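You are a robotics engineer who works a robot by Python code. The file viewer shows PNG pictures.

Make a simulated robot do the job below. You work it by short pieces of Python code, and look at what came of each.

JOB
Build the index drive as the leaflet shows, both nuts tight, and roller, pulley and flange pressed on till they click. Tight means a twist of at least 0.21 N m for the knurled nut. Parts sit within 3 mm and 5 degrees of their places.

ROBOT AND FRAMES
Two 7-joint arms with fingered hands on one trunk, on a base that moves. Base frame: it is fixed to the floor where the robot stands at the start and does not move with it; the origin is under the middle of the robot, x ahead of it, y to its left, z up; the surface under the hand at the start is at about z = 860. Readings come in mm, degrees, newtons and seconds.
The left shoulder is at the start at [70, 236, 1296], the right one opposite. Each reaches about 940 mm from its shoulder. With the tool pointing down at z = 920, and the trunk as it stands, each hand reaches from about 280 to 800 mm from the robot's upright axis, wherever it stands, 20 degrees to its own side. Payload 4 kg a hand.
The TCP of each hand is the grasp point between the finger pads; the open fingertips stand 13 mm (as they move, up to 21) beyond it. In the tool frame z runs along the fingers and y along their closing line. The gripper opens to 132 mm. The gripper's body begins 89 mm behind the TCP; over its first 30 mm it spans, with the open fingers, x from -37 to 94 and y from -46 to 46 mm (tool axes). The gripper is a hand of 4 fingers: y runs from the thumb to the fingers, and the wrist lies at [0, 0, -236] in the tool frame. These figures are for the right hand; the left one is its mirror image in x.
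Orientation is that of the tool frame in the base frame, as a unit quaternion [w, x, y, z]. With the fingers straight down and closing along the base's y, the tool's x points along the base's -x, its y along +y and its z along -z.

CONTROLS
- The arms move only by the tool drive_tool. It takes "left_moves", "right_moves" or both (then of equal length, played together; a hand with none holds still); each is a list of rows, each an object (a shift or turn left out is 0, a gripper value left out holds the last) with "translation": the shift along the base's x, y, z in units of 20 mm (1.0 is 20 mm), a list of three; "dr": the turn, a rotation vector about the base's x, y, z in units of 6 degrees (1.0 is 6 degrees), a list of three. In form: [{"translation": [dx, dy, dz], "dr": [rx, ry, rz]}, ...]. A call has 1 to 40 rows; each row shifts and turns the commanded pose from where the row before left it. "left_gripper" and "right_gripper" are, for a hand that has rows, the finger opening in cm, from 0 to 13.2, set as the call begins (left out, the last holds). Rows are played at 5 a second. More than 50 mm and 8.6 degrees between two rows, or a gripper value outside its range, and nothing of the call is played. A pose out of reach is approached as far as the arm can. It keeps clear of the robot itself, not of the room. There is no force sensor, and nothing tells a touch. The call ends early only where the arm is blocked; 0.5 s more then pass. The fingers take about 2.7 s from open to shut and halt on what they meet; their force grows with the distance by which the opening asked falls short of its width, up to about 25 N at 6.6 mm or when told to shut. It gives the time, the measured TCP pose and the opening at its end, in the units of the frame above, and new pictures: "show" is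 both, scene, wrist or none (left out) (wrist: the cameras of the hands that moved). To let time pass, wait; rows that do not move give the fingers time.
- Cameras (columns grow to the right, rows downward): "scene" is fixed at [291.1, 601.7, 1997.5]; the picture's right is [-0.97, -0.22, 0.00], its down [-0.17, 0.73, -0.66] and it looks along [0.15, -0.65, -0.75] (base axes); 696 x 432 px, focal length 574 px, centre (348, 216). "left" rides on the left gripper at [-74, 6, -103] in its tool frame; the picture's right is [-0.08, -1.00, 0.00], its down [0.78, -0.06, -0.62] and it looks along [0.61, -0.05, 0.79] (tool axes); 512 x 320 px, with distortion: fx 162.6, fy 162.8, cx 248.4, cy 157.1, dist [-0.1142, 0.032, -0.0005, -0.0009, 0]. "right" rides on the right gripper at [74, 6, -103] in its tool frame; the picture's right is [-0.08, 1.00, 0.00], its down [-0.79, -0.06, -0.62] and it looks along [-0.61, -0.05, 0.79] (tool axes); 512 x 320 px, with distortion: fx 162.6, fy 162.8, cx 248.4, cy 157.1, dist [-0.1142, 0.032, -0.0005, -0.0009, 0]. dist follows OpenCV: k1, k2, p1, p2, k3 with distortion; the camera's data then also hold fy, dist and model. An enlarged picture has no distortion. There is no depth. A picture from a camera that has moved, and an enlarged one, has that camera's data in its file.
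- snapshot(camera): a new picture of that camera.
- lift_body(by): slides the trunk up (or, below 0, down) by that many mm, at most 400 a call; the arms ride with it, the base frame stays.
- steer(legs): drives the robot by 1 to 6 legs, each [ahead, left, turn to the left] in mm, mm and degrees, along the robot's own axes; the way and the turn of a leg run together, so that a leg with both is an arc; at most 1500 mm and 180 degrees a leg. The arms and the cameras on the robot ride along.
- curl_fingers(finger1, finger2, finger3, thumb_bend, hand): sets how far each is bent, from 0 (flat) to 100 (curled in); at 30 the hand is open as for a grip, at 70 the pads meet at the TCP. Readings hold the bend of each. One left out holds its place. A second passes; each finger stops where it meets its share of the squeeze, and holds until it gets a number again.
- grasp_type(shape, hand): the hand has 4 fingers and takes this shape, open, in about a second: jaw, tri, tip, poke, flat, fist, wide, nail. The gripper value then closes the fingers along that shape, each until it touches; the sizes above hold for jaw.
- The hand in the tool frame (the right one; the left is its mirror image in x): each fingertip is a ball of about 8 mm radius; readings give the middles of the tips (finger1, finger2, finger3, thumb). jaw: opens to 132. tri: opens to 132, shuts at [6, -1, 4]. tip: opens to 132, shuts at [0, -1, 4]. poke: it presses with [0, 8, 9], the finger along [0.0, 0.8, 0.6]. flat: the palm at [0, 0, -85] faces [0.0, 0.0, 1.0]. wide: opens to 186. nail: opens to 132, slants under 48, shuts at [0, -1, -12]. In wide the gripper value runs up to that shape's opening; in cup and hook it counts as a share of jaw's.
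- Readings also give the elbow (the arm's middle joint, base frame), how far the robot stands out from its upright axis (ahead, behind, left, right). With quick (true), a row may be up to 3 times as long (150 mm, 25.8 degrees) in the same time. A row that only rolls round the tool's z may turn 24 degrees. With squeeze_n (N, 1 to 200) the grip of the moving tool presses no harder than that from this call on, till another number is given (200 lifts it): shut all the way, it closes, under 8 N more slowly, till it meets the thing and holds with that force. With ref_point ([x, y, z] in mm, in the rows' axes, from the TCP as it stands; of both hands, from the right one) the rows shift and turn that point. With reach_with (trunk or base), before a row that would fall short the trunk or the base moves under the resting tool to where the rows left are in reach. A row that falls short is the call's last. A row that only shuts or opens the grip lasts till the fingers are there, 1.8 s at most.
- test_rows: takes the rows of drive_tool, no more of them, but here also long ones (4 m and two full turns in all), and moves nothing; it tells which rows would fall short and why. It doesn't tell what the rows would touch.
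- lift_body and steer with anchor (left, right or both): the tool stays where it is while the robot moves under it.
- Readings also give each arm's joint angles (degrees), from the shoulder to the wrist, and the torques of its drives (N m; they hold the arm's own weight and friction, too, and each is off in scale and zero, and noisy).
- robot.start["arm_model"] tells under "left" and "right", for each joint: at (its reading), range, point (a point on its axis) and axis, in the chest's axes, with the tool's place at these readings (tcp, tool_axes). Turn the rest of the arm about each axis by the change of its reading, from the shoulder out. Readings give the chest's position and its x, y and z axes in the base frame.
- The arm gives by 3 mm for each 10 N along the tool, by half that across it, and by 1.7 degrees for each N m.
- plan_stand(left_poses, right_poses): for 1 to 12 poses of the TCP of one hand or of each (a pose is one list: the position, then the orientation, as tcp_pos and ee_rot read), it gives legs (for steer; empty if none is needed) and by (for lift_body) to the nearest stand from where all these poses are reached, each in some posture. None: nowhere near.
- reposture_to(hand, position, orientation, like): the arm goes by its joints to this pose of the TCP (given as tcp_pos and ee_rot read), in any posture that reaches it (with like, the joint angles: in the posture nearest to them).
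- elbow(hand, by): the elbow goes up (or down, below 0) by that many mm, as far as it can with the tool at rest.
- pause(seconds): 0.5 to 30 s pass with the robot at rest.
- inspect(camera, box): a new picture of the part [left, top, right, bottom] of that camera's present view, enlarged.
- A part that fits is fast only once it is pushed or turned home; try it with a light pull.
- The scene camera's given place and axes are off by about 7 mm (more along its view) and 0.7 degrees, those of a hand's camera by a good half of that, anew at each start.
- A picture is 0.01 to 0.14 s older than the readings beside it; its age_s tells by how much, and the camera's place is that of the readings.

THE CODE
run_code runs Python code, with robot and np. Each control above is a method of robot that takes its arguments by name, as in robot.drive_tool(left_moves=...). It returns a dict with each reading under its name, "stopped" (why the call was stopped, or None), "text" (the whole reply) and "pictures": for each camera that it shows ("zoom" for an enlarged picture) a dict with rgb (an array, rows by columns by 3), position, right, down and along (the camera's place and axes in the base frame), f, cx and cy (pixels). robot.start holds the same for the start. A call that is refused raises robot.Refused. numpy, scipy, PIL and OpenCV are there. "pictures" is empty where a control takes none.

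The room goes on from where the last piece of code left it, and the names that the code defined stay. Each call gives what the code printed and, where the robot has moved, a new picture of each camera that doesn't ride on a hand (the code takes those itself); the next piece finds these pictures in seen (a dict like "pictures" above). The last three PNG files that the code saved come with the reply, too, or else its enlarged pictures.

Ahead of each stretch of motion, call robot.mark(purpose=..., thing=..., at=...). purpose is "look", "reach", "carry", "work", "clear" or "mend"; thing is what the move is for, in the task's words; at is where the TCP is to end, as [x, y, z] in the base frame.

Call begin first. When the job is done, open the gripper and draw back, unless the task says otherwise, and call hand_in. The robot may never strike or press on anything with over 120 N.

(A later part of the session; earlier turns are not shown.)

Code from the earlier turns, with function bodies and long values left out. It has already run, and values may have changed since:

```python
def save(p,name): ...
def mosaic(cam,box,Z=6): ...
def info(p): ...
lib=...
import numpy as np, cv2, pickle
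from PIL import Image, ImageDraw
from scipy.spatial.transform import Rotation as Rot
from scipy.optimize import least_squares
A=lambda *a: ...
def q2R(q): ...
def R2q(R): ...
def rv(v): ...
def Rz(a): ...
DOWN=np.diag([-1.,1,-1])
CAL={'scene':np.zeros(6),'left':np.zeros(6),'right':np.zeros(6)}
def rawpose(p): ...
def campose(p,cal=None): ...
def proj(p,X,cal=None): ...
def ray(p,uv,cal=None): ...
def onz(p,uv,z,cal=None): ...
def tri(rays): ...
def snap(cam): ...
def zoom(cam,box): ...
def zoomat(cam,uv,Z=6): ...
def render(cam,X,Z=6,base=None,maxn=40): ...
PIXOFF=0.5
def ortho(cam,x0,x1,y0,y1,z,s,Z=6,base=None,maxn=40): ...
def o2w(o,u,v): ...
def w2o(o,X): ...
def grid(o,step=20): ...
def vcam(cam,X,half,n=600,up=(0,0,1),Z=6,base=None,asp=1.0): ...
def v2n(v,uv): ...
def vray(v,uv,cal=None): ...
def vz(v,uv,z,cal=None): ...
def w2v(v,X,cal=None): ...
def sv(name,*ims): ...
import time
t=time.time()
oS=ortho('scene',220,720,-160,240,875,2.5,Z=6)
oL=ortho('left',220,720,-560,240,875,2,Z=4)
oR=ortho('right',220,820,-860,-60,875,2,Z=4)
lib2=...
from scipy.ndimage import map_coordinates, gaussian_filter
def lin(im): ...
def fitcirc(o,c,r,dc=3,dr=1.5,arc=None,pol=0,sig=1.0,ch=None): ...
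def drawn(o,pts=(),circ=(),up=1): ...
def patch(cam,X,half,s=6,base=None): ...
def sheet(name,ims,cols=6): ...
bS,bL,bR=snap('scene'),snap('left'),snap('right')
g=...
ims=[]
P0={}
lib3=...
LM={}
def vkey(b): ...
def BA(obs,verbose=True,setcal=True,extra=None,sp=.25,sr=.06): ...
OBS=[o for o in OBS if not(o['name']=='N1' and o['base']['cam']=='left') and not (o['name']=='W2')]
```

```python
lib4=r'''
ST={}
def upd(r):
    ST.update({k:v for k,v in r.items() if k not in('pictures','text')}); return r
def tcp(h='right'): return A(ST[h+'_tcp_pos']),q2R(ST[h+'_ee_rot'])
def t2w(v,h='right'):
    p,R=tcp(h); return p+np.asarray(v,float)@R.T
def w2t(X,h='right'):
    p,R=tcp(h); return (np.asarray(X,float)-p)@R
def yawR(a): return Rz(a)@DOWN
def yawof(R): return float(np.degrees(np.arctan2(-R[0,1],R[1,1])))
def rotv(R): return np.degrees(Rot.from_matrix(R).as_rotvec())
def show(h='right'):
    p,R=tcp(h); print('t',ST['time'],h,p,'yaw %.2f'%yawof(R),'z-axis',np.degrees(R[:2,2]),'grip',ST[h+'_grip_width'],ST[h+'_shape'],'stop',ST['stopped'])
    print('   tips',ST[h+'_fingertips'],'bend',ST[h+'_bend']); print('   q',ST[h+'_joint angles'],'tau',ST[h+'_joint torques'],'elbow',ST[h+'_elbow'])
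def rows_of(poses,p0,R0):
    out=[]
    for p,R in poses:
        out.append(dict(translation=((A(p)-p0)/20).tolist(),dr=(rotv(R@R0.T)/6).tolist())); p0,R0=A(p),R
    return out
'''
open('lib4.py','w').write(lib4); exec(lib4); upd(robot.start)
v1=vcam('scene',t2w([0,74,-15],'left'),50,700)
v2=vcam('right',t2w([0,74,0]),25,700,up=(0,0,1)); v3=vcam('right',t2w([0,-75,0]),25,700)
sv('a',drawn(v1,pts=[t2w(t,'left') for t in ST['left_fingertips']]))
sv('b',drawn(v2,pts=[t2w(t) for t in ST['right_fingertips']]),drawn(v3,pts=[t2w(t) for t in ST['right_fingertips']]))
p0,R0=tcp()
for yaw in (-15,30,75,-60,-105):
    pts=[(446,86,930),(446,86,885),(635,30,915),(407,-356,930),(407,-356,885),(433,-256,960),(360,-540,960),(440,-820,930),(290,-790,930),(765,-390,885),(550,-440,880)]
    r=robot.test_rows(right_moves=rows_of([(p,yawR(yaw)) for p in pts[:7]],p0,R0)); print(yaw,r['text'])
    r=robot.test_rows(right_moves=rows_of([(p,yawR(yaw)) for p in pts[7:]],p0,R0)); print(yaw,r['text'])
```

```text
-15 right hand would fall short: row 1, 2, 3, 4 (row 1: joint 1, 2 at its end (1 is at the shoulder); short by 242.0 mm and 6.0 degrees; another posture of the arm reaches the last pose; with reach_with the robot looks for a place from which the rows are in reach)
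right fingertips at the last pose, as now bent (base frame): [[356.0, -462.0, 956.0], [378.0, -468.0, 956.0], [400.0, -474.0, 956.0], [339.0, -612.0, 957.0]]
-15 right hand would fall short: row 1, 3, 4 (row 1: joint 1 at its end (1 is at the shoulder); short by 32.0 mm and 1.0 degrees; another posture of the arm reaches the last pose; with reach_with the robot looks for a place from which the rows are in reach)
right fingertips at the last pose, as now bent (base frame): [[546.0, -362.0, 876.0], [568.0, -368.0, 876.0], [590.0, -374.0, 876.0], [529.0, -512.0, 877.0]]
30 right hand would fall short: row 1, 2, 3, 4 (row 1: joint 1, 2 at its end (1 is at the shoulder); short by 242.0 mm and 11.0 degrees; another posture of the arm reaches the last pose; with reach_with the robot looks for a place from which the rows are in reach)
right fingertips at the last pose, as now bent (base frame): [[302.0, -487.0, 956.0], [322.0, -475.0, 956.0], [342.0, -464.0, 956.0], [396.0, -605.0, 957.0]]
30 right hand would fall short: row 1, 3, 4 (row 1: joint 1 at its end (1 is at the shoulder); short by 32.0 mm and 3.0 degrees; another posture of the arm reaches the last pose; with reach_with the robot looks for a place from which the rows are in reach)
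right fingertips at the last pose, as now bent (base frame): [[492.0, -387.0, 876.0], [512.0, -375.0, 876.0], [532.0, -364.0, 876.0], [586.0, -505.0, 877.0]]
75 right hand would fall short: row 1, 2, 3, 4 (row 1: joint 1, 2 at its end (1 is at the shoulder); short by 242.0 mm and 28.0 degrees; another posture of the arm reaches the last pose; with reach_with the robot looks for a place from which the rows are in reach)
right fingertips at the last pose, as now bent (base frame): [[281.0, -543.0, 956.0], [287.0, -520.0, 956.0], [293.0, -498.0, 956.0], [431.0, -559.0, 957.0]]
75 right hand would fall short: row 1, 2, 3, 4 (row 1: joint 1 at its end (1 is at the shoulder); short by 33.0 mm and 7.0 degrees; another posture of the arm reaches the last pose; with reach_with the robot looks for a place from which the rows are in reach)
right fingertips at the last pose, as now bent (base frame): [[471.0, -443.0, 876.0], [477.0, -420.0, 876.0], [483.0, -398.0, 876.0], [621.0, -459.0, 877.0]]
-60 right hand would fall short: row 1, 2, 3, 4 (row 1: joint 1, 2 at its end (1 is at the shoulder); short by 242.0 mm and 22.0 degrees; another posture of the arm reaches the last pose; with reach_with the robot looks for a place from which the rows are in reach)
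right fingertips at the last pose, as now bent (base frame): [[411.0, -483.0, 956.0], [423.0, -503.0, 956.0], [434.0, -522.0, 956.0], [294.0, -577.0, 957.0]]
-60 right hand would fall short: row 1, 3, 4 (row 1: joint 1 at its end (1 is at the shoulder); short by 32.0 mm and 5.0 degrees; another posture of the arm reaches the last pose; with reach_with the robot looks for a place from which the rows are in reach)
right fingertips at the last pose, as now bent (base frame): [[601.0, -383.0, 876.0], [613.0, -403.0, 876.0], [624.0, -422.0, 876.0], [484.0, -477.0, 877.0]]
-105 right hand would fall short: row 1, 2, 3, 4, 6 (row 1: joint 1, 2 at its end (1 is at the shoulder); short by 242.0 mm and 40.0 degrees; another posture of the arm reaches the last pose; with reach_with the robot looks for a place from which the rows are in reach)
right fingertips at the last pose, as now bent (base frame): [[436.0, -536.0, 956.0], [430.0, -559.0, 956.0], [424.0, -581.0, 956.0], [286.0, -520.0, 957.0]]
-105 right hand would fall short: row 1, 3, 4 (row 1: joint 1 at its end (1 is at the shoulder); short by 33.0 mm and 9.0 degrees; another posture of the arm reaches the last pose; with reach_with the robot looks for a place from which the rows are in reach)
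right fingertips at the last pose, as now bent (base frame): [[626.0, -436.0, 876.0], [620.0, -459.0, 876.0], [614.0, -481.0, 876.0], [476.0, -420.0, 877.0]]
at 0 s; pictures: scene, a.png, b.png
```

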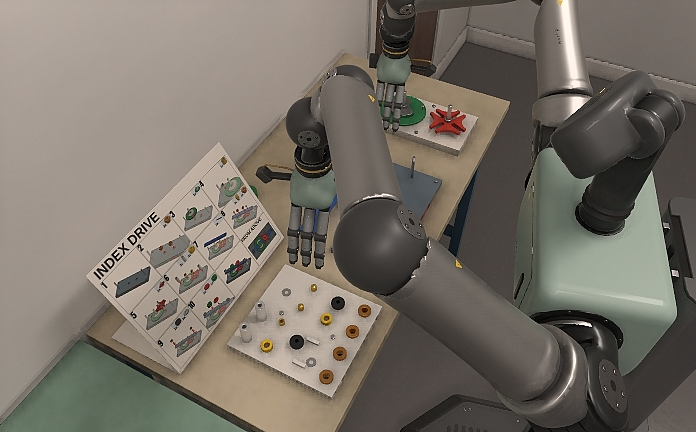

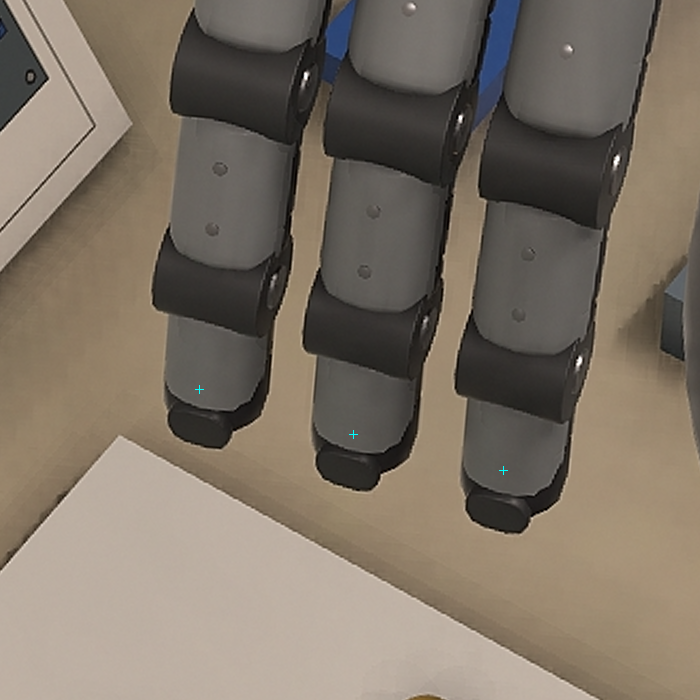

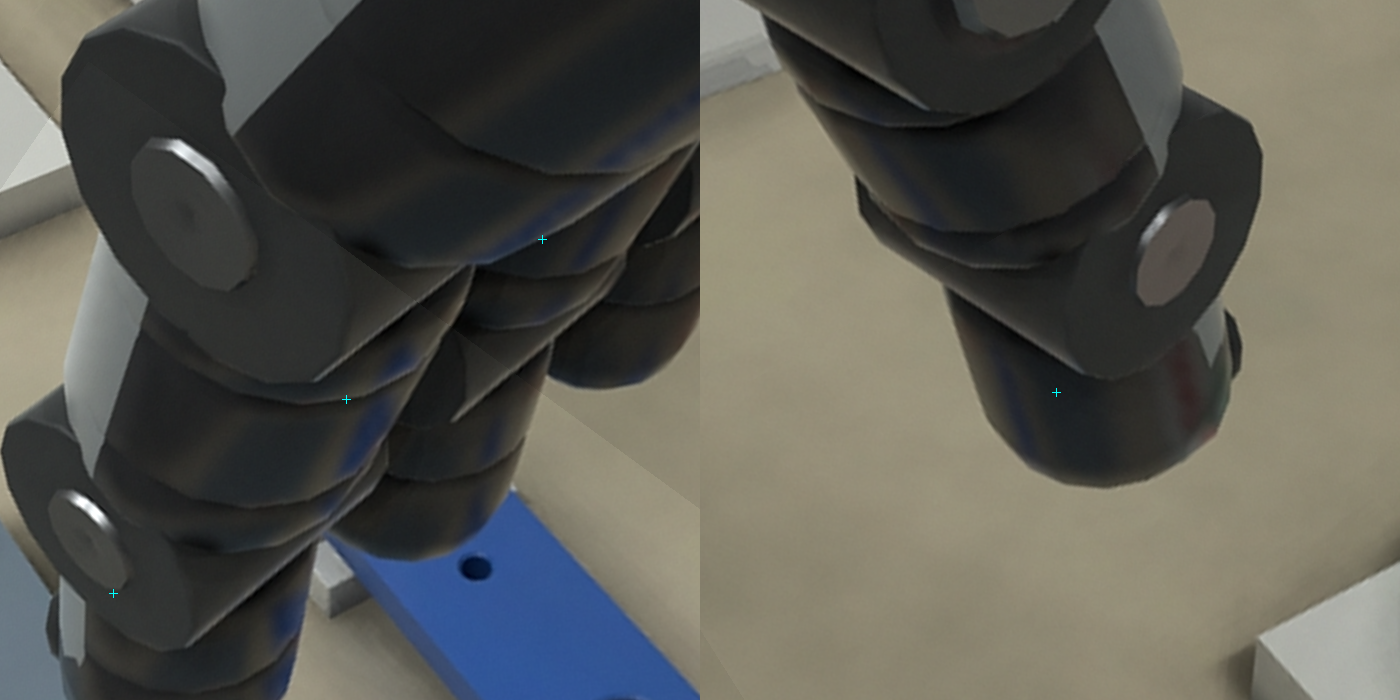

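```python
lib5=r'''
AM=robot.start['arm_model']
def chest():
    return A(ST['chest position']),A(ST['chest axes']).T
def FK(q,h='right',ch=None,jac=False):
    m=AM[h]; R=np.eye(3); t=np.zeros(3); pts=[]; axs=[]
    for i in range(7):
        a=A(m['axis'][i]); a/=np.linalg.norm(a); p=A(m['point'][i])
        pts.append(R@p+t); axs.append(R@a)
        Ri=rv(a*(q[i]-m['at'][i])); t=t+R@(p-Ri@p); R=R@Ri
    c,Rc=ch or chest()
    P=c+Rc@(R@A(m['tcp'])+t); Rt=Rc@R@A(m['tool_axes']).T
    pts=c+np.array(pts)@Rc.T; axs=np.array(axs)@Rc.T
    if jac: return P,Rt,pts,axs
    return P,Rt,pts
def IK(P,R,q0,h='right',ch=None,margin=4,wq=.02,wm=0):
    lo,hi=A(AM[h]['range']).T
    def f(q):
        p,r,_=FK(q,h,ch); u=(q-(lo+hi)/2)/((hi-lo)/2)
        return np.concatenate([p-P,5*rotv(r@R.T),wq*(q-q0),wm*u**4])
    s=least_squares(f,np.clip(q0,lo+margin+.1,hi-margin-.1),bounds=(lo+margin,hi-margin),max_nfev=60)
    return s.x,np.linalg.norm(s.fun[:6])
'''
open('lib5.py','w').write(lib5); exec(lib5)
print(FK(A(ST['right_joint angles']))[:2]); print(FK(A(ST['left_joint angles']),'left')[:2])
targets={'B1':(446,86,885),'B4':(400,-87,885),'SP':(635,30,915),'H1':(407,-356,885),'T1':(433,-256,960),'T2':(360,-540,960),'G':(440,-820,930),'S':(290,-790,930),'Pul':(765,-390,885)}
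rng=np.random.default_rng(0); lo,hi=A(AM['right']['range']).T
c,Rc=chest()
for dz in (0,120):
  print('trunk',dz)
  for n,P in targets.items():
    sols=[]
    for k in range(8):
        q,e=IK(A(P),yawR(-15),lo+(hi-lo)*rng.random(7),ch=(c+[0,0,dz],Rc),wq=0,wm=1)
        if e<2 and not any(np.abs(q-s).max()<15 for s in sols): sols.append(q)
    for q in sols: print(n,np.round(q),np.round(FK(q,ch=(c+[0,0,dz],Rc))[2][3]))
```

```text
(array([ 427.79, -514.03, 1128.65]), array([[-1.,  0.,  0.],
       [ 0.,  1., -0.],
       [-0., -0., -1.]]))
(array([ 481.92,  -24.7 , 1220.5 ]), array([[-1.,  0.,  0.],
       [ 0.,  1., -0.],
       [-0., -0., -1.]]))
trunk 0
B1 [  95.   -6. -115.   88.  -65.    6.  109.] [ 413. -171. 1314.]
B4 [  98.   22. -119.  118.  -64.   -5.  108.] [ 403. -338. 1326.]
SP [  45.  -17.  -25.   59.   23. -107.  -67.] [ 321. -122. 1081.]
SP [  94.  -13. -125.   43.  -67.   28.   75.] [ 405. -135. 1301.]
SP [  59.  -19.    3.   32.  -79. -102.   19.] [ 369. -124. 1154.]
H1 [  95.   68. -116.  118.  -71.   -8.   63.] [ 225. -548. 1296.]
H1 [-54. 129.  19. 121. -43.  -0.  71.] [ 274. -498. 1404.]
T1 [-55. 138.  38. 124. -54.   7.  87.] [ 305. -455. 1432.]
T1 [ 112.   50. -123.  123.  -69.    3.   84.] [ 301. -486. 1371.]
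T2 [114.   6. 116. 112.  56.  12.  79.] [ 390. -297. 1421.]
T2 [ -9. 116. -21. 113. -52.  13.  39.] [ 122. -552. 1432.]
G [  53.   53.   31.   21.  -15.  -90. -120.] [ 241. -524. 1199.]
S [111.  49. 118.  63.  55.  31.  76.] [ 268. -517. 1356.]
S [-44. 124. -49.  71.  10.  42.  44.] [ 207. -537. 1407.]
S [-23. 110. -32.  67. -41.  37.   7.] [ 135. -568. 1379.]
trunk 120
B1 [  15.  -11.  -45.   81.   19. -100.  -48.] [ 180. -150. 1095.]
B1 [  72.   -6. -108.   71.  -69.  -11.   93.] [ 394. -171. 1302.]
B4 [  76.   22. -114.  103.  -64.  -19.   94.] [ 390. -340. 1323.]
B4 [  -2.    6.  -31.  108.   16. -104.  -60.] [  88. -253. 1067.]
SP [ 47. -15. -17.  37. -36. -85. -17.] [ 336. -139. 1211.]
H1 [  -6.    3.   13.  108.   17. -104. -104.] [  67. -259. 1067.]
T1 [  88.   50. -115.  113.  -66.  -11.   76.] [ 315. -483. 1392.]
T2 [ 28.  88. -52. 101. -66.  -7.  26.] [ 106. -581. 1389.]
T2 [ 93.   7. 120. 102.  59.  -3.  88.] [ 413. -304. 1419.]
S [ 36.  42.  57.  34.  72. -78. 148.] [ 224. -489. 1231.]
S [ 25.  75. -37.  33. -73.   1. -34.] [ 140. -566. 1327.]
S [ 54.  81. -91.  44. -59.  21. -15.] [ 140. -573. 1364.]
S [ 40.  79. -70.  41. -64.  16. -22.] [ 138. -572. 1352.]
at 0 s; pictures: none, as the robot has not moved
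```

```python
targets={'B1':(446,86,885),'B1h':(446,86,1000),'B4':(400,-87,885),'B4h':(400,-87,1000),'SP':(635,30,915),'SPh':(635,30,1010),'H1':(407,-356,885),'H1h':(407,-356,1000),'T1':(433,-256,1020),'T2':(360,-540,1020),'G':(440,-820,930),'Gh':(440,-820,1020),'S':(290,-790,930),'Pul':(765,-390,885)}
c0=c.copy(); Rc0=Rc.copy()
def evalstand(x,y,hd,dz,pr=False):
    ch=(A(x,y,c0[2]+dz)+Rz(hd)@A(4.7,0.5,0),Rz(hd)@Rc0); worst=1e9
    for n,P in targets.items():
        q,e=IK(A(P),yawR(75),A(85,40,-110,90,-60,0,0),ch=ch,wq=0.002,wm=1,margin=1)
        m=min((q-lo).min(),(hi-q).min(),q[3]-22)-e
        if pr: print(n,np.round(q),round(e,1),np.round(FK(q,ch=ch)[2][3]))
        worst=min(worst,m)
    return worst
nrm=A(.968,-.25)
res=[]
for s_ in (60,100,140,180):
  for d in (0,-40):
    for hd in (-14.5,0,12):
      for dz in (0,80):
        xy=d*nrm+s_*A(-.25,-.968)
        res.append((round(evalstand(xy[0],xy[1],hd,dz),1),s_,d,hd,dz))
for r_ in sorted(res,reverse=True)[:15]: print(r_)
print(robot.plan_stand(right_poses=[list(map(float,P))+R2q(yawR(75)) for P in list(targets.values())[2:]])['text'])
```

```text
(np.float64(-18.1), 60, 0, 12, 0)
(np.float64(-20.9), 100, 0, 12, 0)
(np.float64(-25.4), 140, 0, 12, 0)
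(np.float64(-31.9), 60, 0, 12, 80)
(np.float64(-34.9), 100, 0, 12, 80)
(np.float64(-39.6), 140, 0, 12, 80)
(np.float64(-46.0), 180, 0, 12, 80)
(np.float64(-46.8), 60, -40, 12, 0)
(np.float64(-48.3), 60, 0, 0, 0)
(np.float64(-49.4), 100, -40, 12, 0)
(np.float64(-52.2), 100, 0, 0, 0)
(np.float64(-58.4), 180, 0, 12, 0)
(np.float64(-59.0), 140, 0, 0, 0)
(np.float64(-59.5), 180, -40, 12, 0)
(np.float64(-60.6), 60, -40, 12, 80)
legs: [[150.0, 0.0, 0.0], [0.0, 0.0, -15.0]]
by: -100.0
at 0 s; pictures: scene
```

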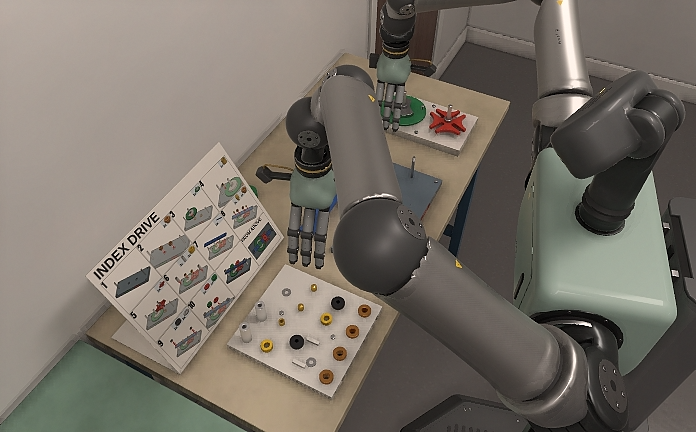

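```python
for a in [(0,-3,0,0),(0,-3,0,-100),(40,-70,5,-50),(80,-50,0,-80)]:
    print(a, evalstand(*a,pr=True))
# view of the robot base and the table legs
v=vcam('left',(250,-100,300),600,800,up=(1,0,0),Z=2)
sv('a',v)
p=zoom('scene',[380,150,696,432]); sv('b',cv2.resize(p['rgb'],None,fx=1.5,fy=1.5))
```

```text
B1 [  96.   -6. -115.   88.  -65.    6.   20.] 0.0 [ 413. -170. 1316.]
B1h [ 113.   -5. -114.   96.  -62.   21.   26.] 0.0 [ 391. -177. 1421.]
B4 [  98.   22. -119.  118.  -63.   -5.   19.] 0.0 [ 403. -338. 1327.]
B4h [ 117.   23. -117.  126.  -63.   11.   25.] 0.0 [ 372. -345. 1433.]
SP [  94.  -13. -125.   43.  -67.   28.  -15.] 0.0 [ 405. -135. 1302.]
SPh [ 107.  -11. -127.   51.  -67.   38.  -10.] 0.0 [ 398. -143. 1375.]
H1 [  95.   68. -116.  118.  -71.   -8.  -27.] 0.0 [ 226. -548. 1296.]
H1h [ 126.   68. -130.  125.  -78.    7.  -21.] 0.0 [ 206. -548. 1369.]
T1 [ 124.   50. -126.  125.  -71.   12.   -4.] 0.0 [ 283. -484. 1416.]
T2 [ 139.   81. -146.  101.  -83.    7.  -58.] 61.9 [ 139. -575. 1334.]
G [  84.   56. -146.   12.  -58.   56.  -97.] 22.7 [ 278. -512. 1246.]
Gh [ 102.   58. -146.   16.  -76.   45. -112.] 30.8 [ 273. -520. 1311.]
S [  62.   90.  -75.   52.  -80.    8. -113.] 0.0 [ 101. -583. 1288.]
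Pul [  85.   13. -146.   18.  -51.   48.  -47.] 40.5 [ 410. -298. 1241.]
(0, -3, 0, 0) -60.890540484407005
B1 [ 111.   -5. -114.   95.  -62.   19.   25.] 0.0 [ 396. -176. 1308.]
B1h [ 127.   -4. -112.   96.  -61.   34.   27.] 0.0 [ 352. -184. 1395.]
B4 [ 115.   23. -118.  125.  -63.    9.   24.] 0.0 [ 378. -343. 1320.]
B4h [ 132.   25. -114.  126.  -63.   27.   25.] 0.0 [ 324. -355. 1404.]
SP [ 108.  -11. -128.   51.  -67.   39.  -10.] 0.0 [ 397. -143. 1279.]
SPh [ 119.  -14. -134.   52.  -65.   53.   -9.] 0.0 [ 371. -132. 1339.]
H1 [ 122.   68. -128.  125.  -77.    5.  -22.] 0.0 [ 209. -549. 1259.]
H1h [ 148.   63. -138.  126.  -82.   22.  -21.] 0.0 [ 183. -536. 1333.]
T1 [ 141.   47. -128.  125.  -73.   28.   -5.] 0.0 [ 245. -473. 1382.]
T2 [ 144.   71. -146.   98.  -83.   16.  -55.] 119.5 [ 167. -559. 1285.]
G [ 104.   58. -146.   16.  -77.   44. -113.] 31.9 [ 272. -520. 1217.]
Gh [ 121.   60. -146.   23.  -83.   31. -115.] 50.9 [ 246. -528. 1269.]
S [ -7. 114. -33.  66. -61.  38. -95.] 0.0 [ 113. -560. 1317.]
Pul [  95.   14. -146.   21.  -62.   50.  -54.] 36.9 [ 413. -301. 1201.]
(0, -3, 0, -100) -118.49034397166243
B1 [ 103.  -10. -113.   92.  -64.   12.   32.] 0.0 [ 452. -177. 1310.]
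B1h [ 121.   -9. -110.   97.  -61.   28.   37.] 0.0 [ 419. -189. 1410.]
B4 [ 107.   15. -117.  127.  -62.    0.   38.] 0.0 [ 467. -327. 1331.]
B4h [ 125.   18. -111.  131.  -61.   19.   42.] 0.0 [ 422. -350. 1429.]
SP [ 103.   -8. -122.   60.  -66.   28.    0.] 0.0 [ 458. -189. 1305.]
SPh [ 115.   -9. -125.   63.  -66.   40.    3.] 0.0 [ 437. -188. 1375.]
H1 [ 109.   71. -123.  137.  -75.   -7.   -7.] 0.0 [ 294. -603. 1273.]
H1h [ 141.   69. -132.  142.  -81.   15.   -2.] 0.0 [ 265. -602. 1344.]
T1 [ 134.   48. -123.  138.  -71.   20.   15.] 0.0 [ 344. -520. 1406.]
T2 [ 141.   74. -146.  122.  -83.    9.  -29.] 140.2 [ 249. -616. 1315.]
G [ 128.   82. -142.   47.  -83.   13. -106.] 0.0 [ 230. -629. 1269.]
Gh [-20. 121. -28.  63. -55.  48. -83.] 0.0 [ 241. -591. 1394.]
S [ 34. 119. -71.  89. -56.  24. -87.] 0.0 [  89. -619. 1368.]
Pul [  94.   20. -133.   31.  -69.   37.  -53.] 0.0 [ 473. -363. 1246.]
(40, -70, 5, -50) -139.17397300962438
B1 [ 109.  -13. -110.  100.  -64.   14.   38.] 0.0 [ 469. -176. 1311.]
B1h [ 126.  -10. -105.  102.  -60.   30.   41.] 0.0 [ 427. -192. 1409.]
B4 [ 112.   12. -115.  133.  -61.    3.   43.] 0.0 [ 477. -324. 1333.]
B4h [ 129.   17. -106.  136.  -60.   23.   45.] 0.0 [ 421. -355. 1423.]
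SP [ 109.   -9. -119.   71.  -65.   28.    6.] 0.0 [ 477. -202. 1310.]
SPh [ 121.   -9. -121.   72.  -64.   40.    7.] 0.0 [ 448. -199. 1378.]
H1 [ 118.   70. -126.  142.  -77.   -2.   -6.] 0.0 [ 284. -601. 1265.]
H1h [ 145.   68. -130.  143.  -83.   23.   -5.] 8.7 [ 255. -595. 1331.]
T1 [ 139.   48. -119.  142.  -71.   26.   15.] 0.0 [ 330. -521. 1397.]
T2 [ 151.   64. -146.  135.  -83.   17.  -17.] 147.5 [ 255. -588. 1347.]
G [ 129.   76. -146.   46.  -83.   19. -108.] 5.7 [ 247. -615. 1259.]
Gh [ 127.   69. -146.   35.  -83.   24. -113.] 65.4 [ 277. -602. 1279.]
S [ 27. 120. -63.  88. -58.  27. -91.] 0.0 [  98. -598. 1354.]
Pul [ 100.   23. -128.   46.  -71.   30.  -50.] 0.0 [ 478. -398. 1254.]
(80, -50, 0, -80) -146.46891100635366
at 0 s; pictures: a.png, b.png
```

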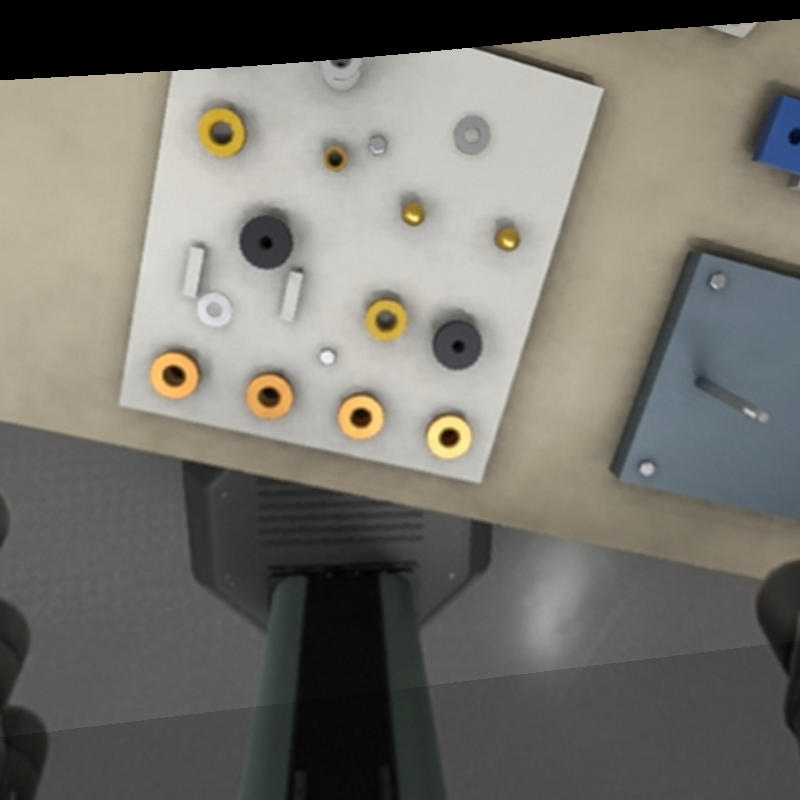

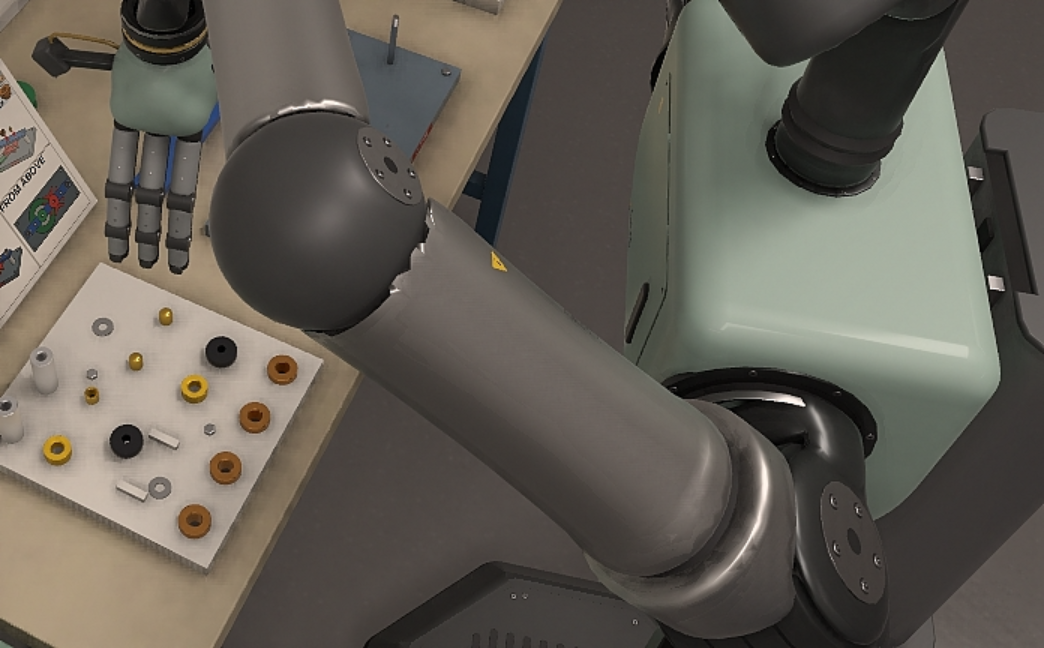

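```python
targets={'B1':(446,86,885),'B1h':(446,86,990),'B4h':(400,-87,990),'SP':(635,30,915),'H1h':(407,-356,990),'T1':(433,-256,1010),'T2':(360,-540,1010),'T2l':(360,-540,920),'G':(440,-820,930),'Gh':(440,-820,1000),'S':(290,-790,930),'Sh':(290,-790,1000),'Pul':(765,-390,885)}
def IKm(P,R,q0,ch):
    def f(q):
        p,r,pts=FK(q,'right',ch); m=np.minimum(q-lo,hi-q); m[3]=min(hi[3]-q[3],q[3]-15); m[1]=min(m[1],88-q[1])
        return np.concatenate([p-P,5*rotv(r@R.T),.5*np.exp(-m/12)])
    s=least_squares(f,q0,max_nfev=30); q=s.x; m=np.minimum(q-lo,hi-q); m[3]=min(hi[3]-q[3],q[3]-15); m[1]=min(m[1],88-q[1])
    return q,m.min()-np.linalg.norm(s.fun[:6])
def evalstand(x,y,hd,dz,pr=False):
    ch=(A(x,y,c0[2]+dz)+Rz(hd)@A(4.7,0.5,0),Rz(hd)@Rc0); out=[]
    for n,P in targets.items():
        q,m=IKm(A(P),yawR(75),A(70,40,-100,80,-60,0,0),ch)
        if pr: print(n,np.round(q),round(m,1),np.round(FK(q,ch=ch)[2][3]))
        out.append(m)
    return round(min(out),1),list(targets)[int(np.argmin(out))]
res=[]; t=time.time()
for x in (40,80,120):
  for y in (-10,-50,-90):
    for hd in (-12,-5,3):
      for dz in (60,110,160):
        res.append((evalstand(x,y,hd,dz),x,y,hd,dz))
print(time.time()-t)
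for r_ in sorted(res,reverse=True)[:15]: print(r_)
evalstand(*sorted(res,reverse=True)[0][1:],pr=True)
```

```text
129.68109726905823
((np.float64(-4.6), 'T2'), 120, -10, -12, 60)
((np.float64(-8.7), 'Sh'), 120, -50, -12, 60)
((np.float64(-9.6), 'Pul'), 120, -50, -12, 110)
((np.float64(-9.8), 'Pul'), 80, -10, -5, 60)
((np.float64(-12.1), 'SP'), 120, -90, -12, 60)
((np.float64(-12.5), 'Sh'), 120, -50, -5, 160)
((np.float64(-13.6), 'Sh'), 80, -50, -5, 60)
((np.float64(-14.3), 'T2'), 120, -10, -5, 110)
((np.float64(-14.7), 'Sh'), 80, -90, -5, 110)
((np.float64(-15.6), 'Sh'), 120, -90, -5, 160)
((np.float64(-16.0), 'Pul'), 120, -10, -12, 110)
((np.float64(-16.2), 'SP'), 120, -90, -12, 110)
((np.float64(-16.5), 'T2'), 120, -10, -5, 60)
((np.float64(-16.5), 'T2'), 80, -10, 3, 160)
((np.float64(-16.6), 'T2'), 40, -10, 3, 60)
B1 [  79.  -19. -111.   90.  -73.  -10.   22.] 4.2 [ 475. -180. 1285.]
B1h [  99.  -19. -106.  101.  -70.    5.   32.] 4.0 [ 480. -180. 1396.]
B4h [ 108.    4. -117.  133.  -59.   -3.   37.] 11.3 [ 470. -318. 1450.]
SP [  89.  -18. -118.   62.  -65.   12.   -4.] 4.6 [ 483. -186. 1337.]
H1h [ 111.   60. -128.  136.  -69.   -6.  -16.] 7.7 [ 263. -575. 1407.]
T1 [ 112.   38. -124.  137.  -64.   -2.    6.] 7.2 [ 368. -500. 1449.]
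T2 [ 55.  93. -62. 121. -83.  -3. -58.] -4.6 [  86. -597. 1360.]
T2l [ 101.   88. -125.  115.  -68.  -10.  -62.] -0.1 [ 108. -599. 1344.]
G [  85.   54. -137.   26.  -58.   42. -101.] 10.3 [ 301. -559. 1313.]
Gh [  96.   56. -136.   29.  -71.   37. -109.] 11.4 [ 292. -567. 1355.]
S [  97.   89. -121.   66.  -68.   10. -107.] -0.7 [ 104. -599. 1343.]
Sh [  60.   92.  -71.   68.  -81.    5. -110.] -4.1 [  88. -597. 1356.]
Pul [  82.    2. -148.   23.  -49.   46.  -44.] -0.7 [ 475. -319. 1280.]
at 0 s; pictures: none, as the robot has not moved
```

```python
lib6=r'''
CMD={}
def sync(h='right'): CMD[h]=tcp(h)
def path(p0,R0,pts,R1=None,v=40,w=7.5,blend=35,acc=14,rot=(0,1),vend=None):
    """rows of a smooth path through pts; v mm a row; the turn is spread over the share rot of the way"""
    P=[A(p0)]+[A(p) for p in pts]; D=[P[0]]
    for i in range(1,len(P)-1):
        a,b=P[i-1]-P[i],P[i+1]-P[i]; la,lb=np.linalg.norm(a),np.linalg.norm(b)
        if min(la,lb)<1e-6: continue
        bl=blend[i-1] if not np.isscalar(blend) else blend
        s=P[i]+a/la*min(bl,la/2 if i>1 else la*.7); e=P[i]+b/lb*min(bl,lb/2 if i<len(P)-2 else lb*.7)
        for t in np.linspace(0,1,12): D.append((1-t)**2*s+2*t*(1-t)*P[i]+t*t*e)
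    D.append(P[-1]); D=np.array(D); S=np.r_[0,np.cumsum(np.linalg.norm(np.diff(D,axis=0),axis=1))]; L=S[-1]
    r=rotv((R0 if R1 is None else R1)@R0.T); ang=np.linalg.norm(r)
    for n in range(1,200):
        k=np.arange(n)+.5; sp=np.minimum(np.minimum(k*acc,(n-k)*acc),v)
        if sp.sum()<L-1e-6: continue
        u=np.cumsum(sp)/sp.sum(); f=np.clip((u-rot[0])/(rot[1]-rot[0]),0,1)
        if np.diff(np.r_[0,f]).max()*ang<=w: break
    return [(A([np.interp(x*L,S,D[:,j]) for j in range(3)]) if L>1e-9 else P[-1],rv(r*g)@R0) for x,g in zip(u,f)]
def play(poses,h='right',grip=None,sq=None,hold=0,test=False,quiet=False,**kw):
    poses=list(poses)+[poses[-1] if len(poses) else CMD[h]]*hold
    if test:
        r=robot.test_rows(**{h+'_moves':rows_of(poses[:40],*CMD[h])}); print(len(poses),r['text']); return r
    for i in range(0,len(poses),40):
        ps=poses[i:i+40]; k={h+'_moves':rows_of(ps,*CMD[h])}; k.update(kw)
        if grip is not None and i==0: k[h+'_gripper']=grip/10
        if sq is not None: k['squeeze_n']=sq
        r=upd(robot.drive_tool(**k)); CMD[h]=(A(ps[-1][0]),ps[-1][1])
        if r['stopped']:
            print('STOPPED',r['stopped'],r['text'][:300]); break
    if not quiet: show(h); print('   dev',dev(h))
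    return r
def dev(h='right'):
    p,R=tcp(h); return np.r_[p-CMD[h][0],rotv(R@CMD[h][1].T)]
def go(pts,yaw=None,h='right',R=None,grip=None,sq=None,hold=0,test=False,quiet=False,**kw):
    if np.isscalar(pts[0]): pts=[pts]
    R1=R if R is not None else (None if yaw is None else yawR(yaw))
    return play(path(*CMD[h],pts,R1,**kw),h,grip,sq,hold,test,quiet)
def mark(p,t,at): robot.mark(purpose=p,thing=t,at=[float(x) for x in at])
'''
open('lib6.py','w').write(lib6); exec(lib6); sync('left'); sync('right')
for uv in [(413,428),(455,396),(500,400)]:
    print([onz(bS,uv,z) for z in (150,250,300)])
print([onz(bS,(456,250),z) for z in (400,500,600)],onz(bS,(509,102),860))
print(evalstand(65,-20,-6,60,pr=True))
go([(400,300,1200),(370,500,1110)],h='left',test=True)
v=vcam('left',(520,600,860),350,700,Z=3); sv('a',v)
```

```text
[array([ 231.97, -140.22,  150.  ]), array([ 235.06, -100.  ,  250.  ]), array([236.6 , -79.89, 300.  ])]
[array([ 109.96, -278.62,  150.  ]), array([ 119.65, -230.9 ,  250.  ]), array([ 124.5 , -207.04,  300.  ])]
[array([ -38.4 , -297.82,  150.  ]), array([ -20.67, -249.06,  250.  ]), array([ -11.81, -224.68,  300.  ])]
[array([ 183.62, -699.01,  400.  ]), array([ 190.21, -617.47,  500.  ]), array([ 196.81, -535.94,  600.  ])] [ 106.69 -963.8   860.  ]
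B1 [  93.  -20. -123.   87.  -56.    4.   26.] 3.3 [ 443. -151. 1354.]
B1h [ 101.  -14. -110.   95.  -67.    9.   28.] 8.6 [ 446. -178. 1408.]
B4h [ 109.    9. -120.  127.  -58.   -0.   32.] 16.6 [ 440. -324. 1453.]
SP [  90.  -18. -126.   51.  -61.   22.   -6.] 4.5 [ 445. -159. 1339.]
H1h [ 112.   62. -128.  131.  -69.   -4.  -16.] 12.6 [ 257. -571. 1406.]
T1 [ 113.   42. -125.  131.  -64.    0.    3.] 12.9 [ 350. -497. 1446.]
T2 [ 59.  93. -67. 118. -83.  -2. -56.] -5.2 [  89. -607. 1361.]
T2l [  97.   89. -121.  112.  -68.   -9.  -59.] -1.0 [ 109. -607. 1343.]
G [  83.   54. -143.   22.  -53.   50.  -93.] 4.0 [ 294. -551. 1302.]
Gh [  94.   56. -143.   23.  -67.   46. -105.] 3.7 [ 294. -556. 1343.]
S [  67.   91.  -92.   66.  -67.   10. -104.] -3.1 [  97. -607. 1345.]
Sh [  69.   95.  -80.   68.  -80.    6. -107.] -6.5 [  80. -606. 1359.]
Pul [  77.    4. -170.   13.  -19.   63.  -14.] -24.8 [ 439. -313. 1249.]
(np.float64(-24.8), 'Pul')
17 left hand would fall short: row 12, 13, 14, 15, 16, 17 (row 12: joint 3, 5 at its end (1 is at the shoulder); short by 11.0 mm and 0.0 degrees; another posture of the arm reaches the last pose; with reach_with the robot looks for a place from which the rows are in reach)
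left fingertips at the last pose, as now bent (base frame): [[392.0, 575.0, 1106.0], [369.0, 575.0, 1106.0], [346.0, 575.0, 1106.0], [369.0, 425.0, 1107.0]]
at 0 s; pictures: scene, a.png
```

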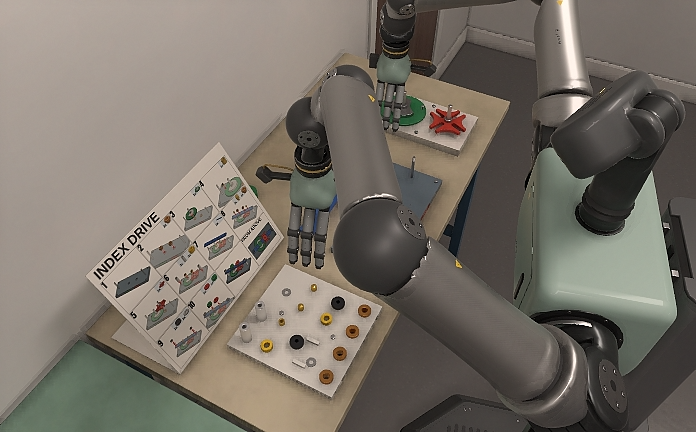

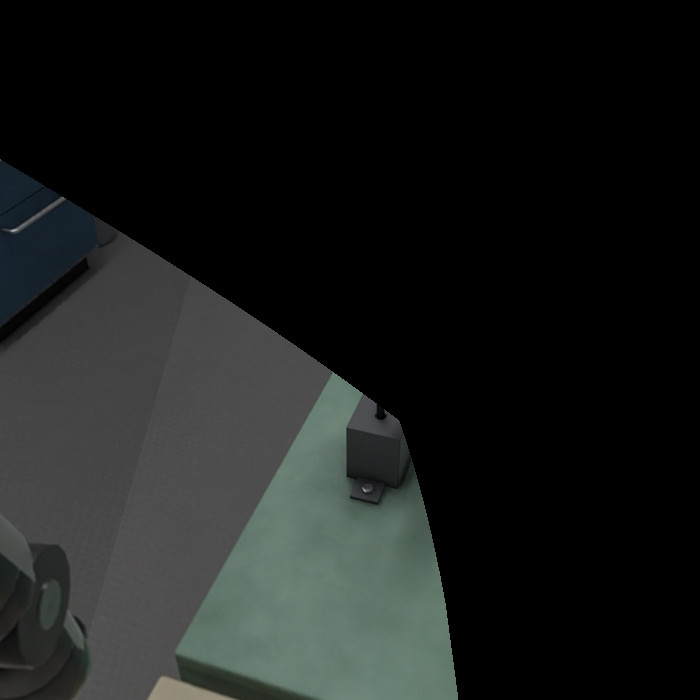

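```python
for q in ([5,18,0,100,0,-30,-99],[-10,18,-10,115,0,-40,-99],[-10,18,10,115,0,-40,-99],[-10,18,10,115,0,40,-99]):
    P,R,pts=FK(A(q),'left'); print(q,P,'z',R[:,2],'x',R[:,0],'elbow',pts[3],'wrist',pts[5])
print(evalstand(85,-15,-6,60,pr=True))
```

```text
[5, 18, 0, 100, 0, -30, -99] [713.47 358.23 972.82] z [ 0.96  0.11 -0.24] x [ 0.26 -0.44  0.86] elbow [130.75 343.01 969.09] wrist [ 485.46  333.28 1030.09]
[-10, 18, -10, 115, 0, -40, -99] [598.02 225.03 894.25] z [ 0.89 -0.08 -0.46] x [ 0.37 -0.48  0.79] elbow [ 43.49 337.83 963.09] wrist [ 388.8   243.87 1002.7 ]
[-10, 18, 10, 115, 0, -40, -99] [609.18 422.56 957.47] z [ 0.9   0.24 -0.36] x [ 0.43 -0.4   0.81] elbow [ 44.07 348.19 966.41] wrist [ 395.69  365.98 1041.78]
[-10, 18, 10, 115, 0, 40, -99] [ 528.92  316.24 1230.63] z [ 0.56 -0.21  0.8 ] x [-0.79 -0.42  0.45] elbow [ 44.07 348.19 966.41] wrist [ 395.69  365.98 1041.78]
B1 [  85.  -15. -115.   89.  -66.   -4.   24.] 7.8 [ 467. -170. 1315.]
B1h [ 102.  -14. -109.   99.  -66.    8.   32.] 9.1 [ 467. -176. 1411.]
B4h [ 109.   10. -119.  131.  -59.   -2.   35.] 12.9 [ 460. -320. 1451.]
SP [  91.  -15. -123.   59.  -61.   17.   -3.] 8.3 [ 471. -175. 1346.]
H1h [ 113.   66. -129.  135.  -70.   -6.  -16.] 9.4 [ 259. -575. 1401.]
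T1 [ 113.   44. -125.  135.  -65.   -1.    5.] 9.1 [ 361. -501. 1443.]
T2 [ 71.  97. -79. 120. -82.  -2. -57.] -8.7 [  88. -600. 1364.]
T2l [ 63.  92. -88. 114. -67.  -9. -61.] -4.4 [ 110. -602. 1349.]
G [  84.   58. -138.   25.  -56.   45.  -98.] 8.5 [ 300. -556. 1309.]
Gh [  95.   60. -138.   26.  -70.   40. -108.] 8.6 [ 295. -561. 1349.]
S [  67.   93.  -93.   67.  -66.   11. -105.] -5.3 [ 104. -601. 1349.]
Sh [  73.   97.  -85.   68.  -80.    6. -109.] -8.8 [  86. -599. 1361.]
Pul [  81.    6. -155.   19.  -41.   53.  -36.] -8.2 [ 464. -312. 1270.]
(np.float64(-8.8), 'Sh')
at 0 s; pictures: none, as the robot has not moved
```

```python
q,e=IK(A(300,560,1100),yawR(20),A(20,110,-40,105,-70,20,-140),'left',wm=1); print(q,e,FK(q,'left')[2][3])
qs=A(ST['left_joint angles'])
for t in np.linspace(0,1,6):
    P,R,pts=FK(qs+(q-qs)*t,'left'); print(P,R[:,2])
mark('clear','left hand, away from the parts tray',(300,560,1100))
r=upd(robot.reposture_to(hand='left',position=[300,560,1100],orientation=R2q(yawR(20)),like=q.tolist())); show('left'); sync('left')
```

```text
[  21.84  127.74  -33.27  118.3   -66.83   27.18 -144.09] 0.003737291531115385 [  21.    520.82 1489.97]
[ 481.92  -24.7  1220.5 ] [ 0. -0. -1.]
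[ 491.59   28.1  1174.5 ] [-0.22 -0.41 -0.89]
[ 500.05  141.38 1113.08] [-0.16 -0.66 -0.73]
[ 461.46  298.38 1049.21] [ 0.03 -0.67 -0.74]
[ 374.34  454.95 1036.97] [ 0.12 -0.43 -0.9 ]
[ 300.  560. 1100.] [ 0. -0. -1.]
t 5.8 left [ 300.6  558.9 1100.3] yaw 20.04 z-axis [ 0.13 -0.09] grip 132.2 jaw stop None
   tips [[-23.3, 74.1, 4.3], [0.3, 73.6, 5.4], [23.2, 73.2, 4.4], [0.3, -76.3, 4.3]] bend [30.0, 30.0, 30.0, 30.0]
   q [22.1, 128.0, -33.7, 118.5, -66.3, 27.2, -144.1] tau [6.5, 14.89, 5.79, -3.86, 0.01, 0.02, 0.03] elbow [17.4, 522.4, 1491.8]
at 6 s; pictures: scene
```

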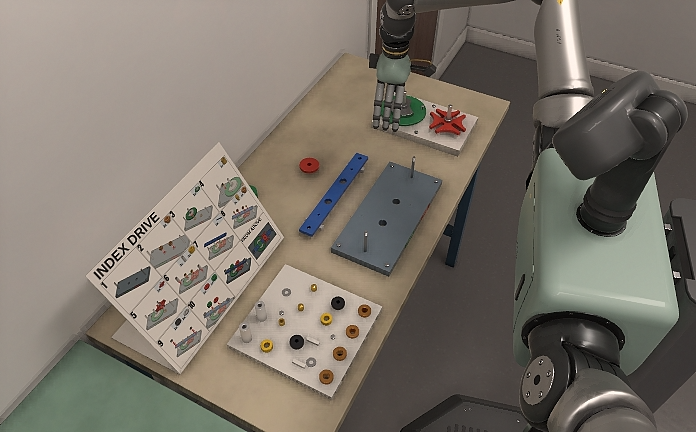

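```python
show(); print(ST['robot x, y, heading'],ST['chest position'],ST['chest axes'])
RAD={'B1':14.7,'B2':14.7,'B3':14.7,'B4':14.7,'C1':12.95,'C2':12.95,'H1':10.2,'H2':10.2,'N1':4.2,'N2':4.2,'T1':3.0,'T2':3.0,'W1':10.9,'W2':10.9,'bH1':10.25,'bH2':10.25,'bO1':3.2,'bO2':3.2,'bT1':4.5,'bT2':4.5,'F':6.2}
ux=(LM['H2']-LM['H1']); ux[2]=0; ux/=np.linalg.norm(ux); print(ux,np.degrees(np.arctan2(ux[1],ux[0])))
LM['T2']=LM['T1']+ux*(2*((LM['H1']-LM['T1'])@ux)+85)
LM['bT1']=LM['bH1']-ux*102.7; LM['bT2']=LM['bH2']+ux*102.7; LM['N1']=A(527,25,888.6)
def observe(cam,names,add=True,dc=1.5,dr=.5,s=6,base=None,out='a',cols=8):
    base=base or snap(cam); ims=[]; fs={}
    for n in names:
        o=patch(cam,LM[n],max(RAD[n]+5,12),s,base); f=fitcirc(o,LM[n],RAD[n],dc=dc,dr=dr); f['name']=n; f['o']=o; fs[n]=f
        ims.append(drawn(o)); print(n,cam,f['P'],'d',(f['P']-LM[n])[:2],'r %.2f q %.2f good %.2f'%(f['r'],f['q'],f['good']))
        if add: OBS.append({k:v for k,v in f.items() if k!='o'})
    if out: sheet(out,ims,cols)
    return fs
fs=observe('scene',['H1','H2','T1','T2','bH1','bH2','bO1','bO2','bT1','bT2'],dc=2.5,cols=5)
o=ortho('scene',280,820,-620,-200,877,2.5); grid(o).save('b.png')
```

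```text
t 5.8 right [ 430.1 -514.  1126. ] yaw -0.00 z-axis [-0.11  0.  ] grip 132.0 jaw stop None
   tips [[23.4, 74.4, 6.2], [0.2, 74.2, 5.2], [-22.9, 74.3, 5.1], [0.4, -75.3, 4.2]] bend [30.0, 30.0, 30.0, 30.0]
   q [-12.1, 121.4, 8.7, 102.8, -77.3, 28.7, 21.9] tau [9.36, 13.98, 7.78, -3.54, 0.0, 0.01, -0.05] elbow [137.8, -532.2, 1474.5]
[-0.1, -2.9, -0.1] [3.1, 1.3, 1296.0] [[1.0, 0.0, -0.0019], [0.0, 1.0, 0.0], [0.0019, 0.0, 1.0]]
[-0.25 -0.97  0.  ] -104.58499089790875
H1 scene [ 407.42 -355.41  877.46] d [-0.14  0.49] r 10.29 q 0.04 good 0.99
H2 scene [ 385.86 -437.61  877.55] d [-0.27  0.65] r 10.26 q 0.05 good 0.97
T1 scene [ 433.17 -256.34  953.87] d [-0.2   0.16] r 2.99 q 0.05 good 1.00
T2 scene [ 359.64 -537.09  953.87] d [-0.6   0.46] r 2.92 q 0.04 good 0.76
bH1 scene [ 562.08 -396.52  879.53] d [-0.28 -0.09] r 10.25 q 0.06 good 0.82
bH2 scene [ 540.49 -478.34  879.98] d [-0.47  0.32] r 10.28 q 0.06 good 0.88
bO1 scene [ 575.37 -345.69  879.49] d [-0.36 -0.18] r 3.29 q 0.04 good 0.92
bO2 scene [ 527.11 -529.3   879.88] d [-0.43  0.21] r 3.25 q 0.03 good 0.97
bT1 scene [ 588.06 -297.26  879.53] d [-0.16 -0.23] r 4.58 q 0.06 good 0.95
bT2 scene [ 514.47 -577.62  879.98] d [-0.62  0.43] r 4.53 q 0.04 good 0.94
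at 6 s; pictures: a.png, b.png
```

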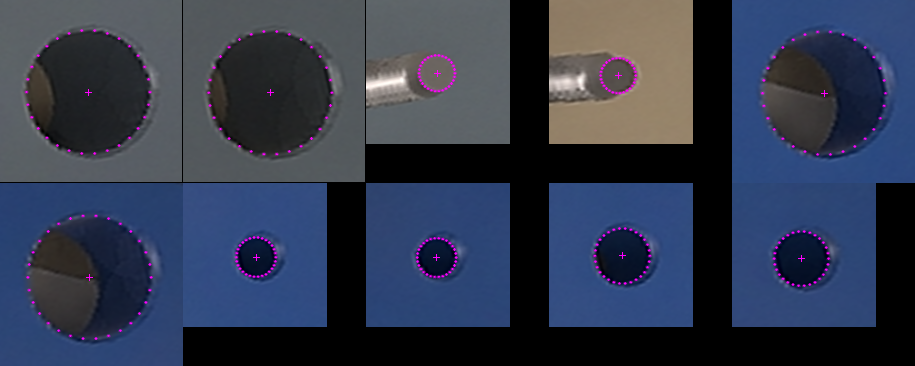

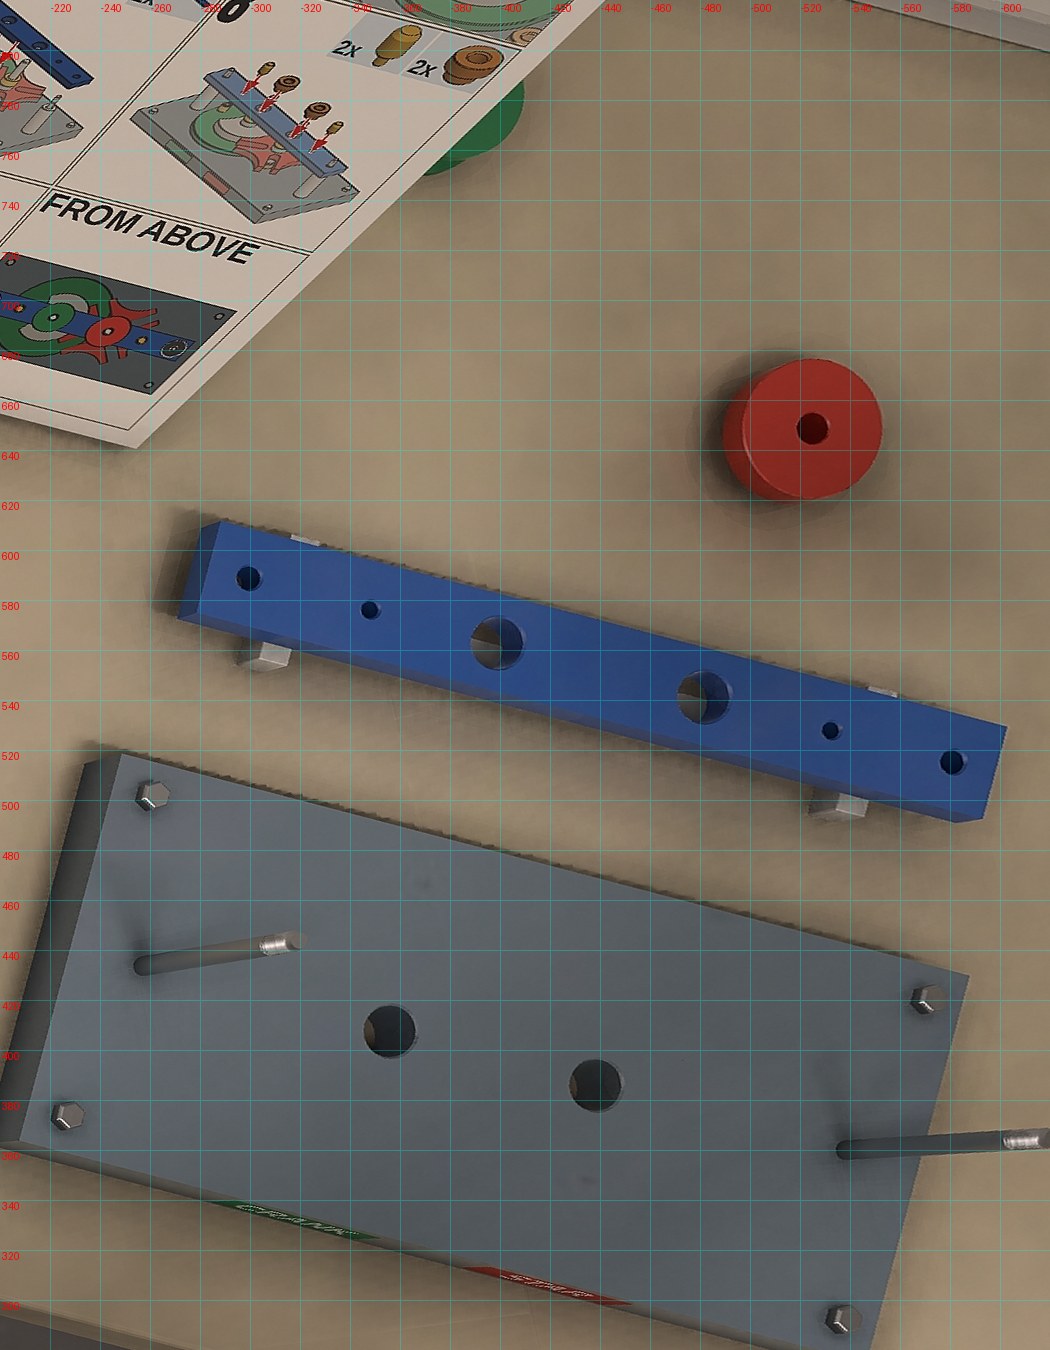

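```python
mark('reach','bushing',(459,-571,1186))
r=upd(robot.steer(legs=[[85,-8,-6]])); print(r['stopped'],ST['robot x, y, heading']); show()
RAD['T2']=3.0
fs=observe('right',['H1','H2','T1','T2','bH1','bH2','bO2','bT2','B4','B3','N2','C2'],dc=3,cols=6)
r=upd(robot.lift_body(by=60)); show(); print(ST['chest position'])
```

```text
None [88.2, -12.6, -5.8]
t 7.5 right [ 458.9 -570.6 1126. ] yaw -5.96 z-axis [-0.11  0.12] grip 132.0 jaw stop None
   tips [[23.4, 74.4, 6.2], [0.2, 74.2, 5.2], [-22.9, 74.3, 5.1], [0.4, -75.3, 4.2]] bend [30.0, 30.0, 30.0, 30.0]
   q [-11.9, 121.4, 8.6, 102.9, -77.4, 28.6, 21.9] tau [9.62, 14.35, 7.27, -3.0, -0.18, -0.14, -0.06] elbow [168.7, -553.5, 1469.5]
H1 right [ 405.18 -355.92  877.46] d [-2.38 -0.02] r 10.26 q 0.03 good 1.00
H2 right [ 383.72 -438.14  877.55] d [-2.41  0.11] r 10.28 q 0.04 good 0.97
T1 right [ 431.08 -256.14  953.87] d [-2.29  0.36] r 3.01 q 0.02 good 1.00
T2 right [ 357.54 -537.33  953.87] d [-2.7   0.22] r 2.99 q 0.01 good 1.00
bH1 right [ 559.88 -396.83  879.53] d [-2.47 -0.4 ] r 9.84 q 0.04 good 0.66
bH2 right [ 538.46 -478.6   879.98] d [-2.49  0.06] r 10.31 q 0.03 good 0.97
bO2 right [ 525.22 -529.64  879.88] d [-2.32 -0.14] r 3.39 q 0.03 good 0.92
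bT2 right [ 512.67 -578.02  879.98] d [-2.42  0.03] r 4.59 q 0.02 good 0.88
B4 right [403.22 -84.58 882.03] d [3. 3.] r 14.20 q 9.00 good 0.00
B3 right [418.51 -26.64 881.79] d [3. 3.] r 14.20 q 9.00 good 0.00
N2 right [465.85 -88.23 888.63] d [3. 3.] r 3.70 q 9.00 good 0.00
C2 right [482.27 -43.45 885.01] d [3. 3.] r 12.45 q 9.00 good 0.00
t 8.8 right [ 459.1 -569.4 1186.2] yaw -5.96 z-axis [0.01 0.11] grip 132.0 jaw stop None
   tips [[23.4, 74.4, 6.2], [0.2, 74.2, 5.2], [-22.9, 74.3, 5.1], [0.4, -75.3, 4.2]] bend [30.0, 30.0, 30.0, 30.0]
   q [-12.3, 121.3, 8.9, 102.8, -77.4, 28.6, 21.9] tau [9.83, 14.99, 7.39, -2.64, -0.16, 0.08, -0.1] elbow [171.0, -555.0, 1529.9]
[86.6, -12.7, 1358.1]
at 9 s; pictures: scene, a.png
```

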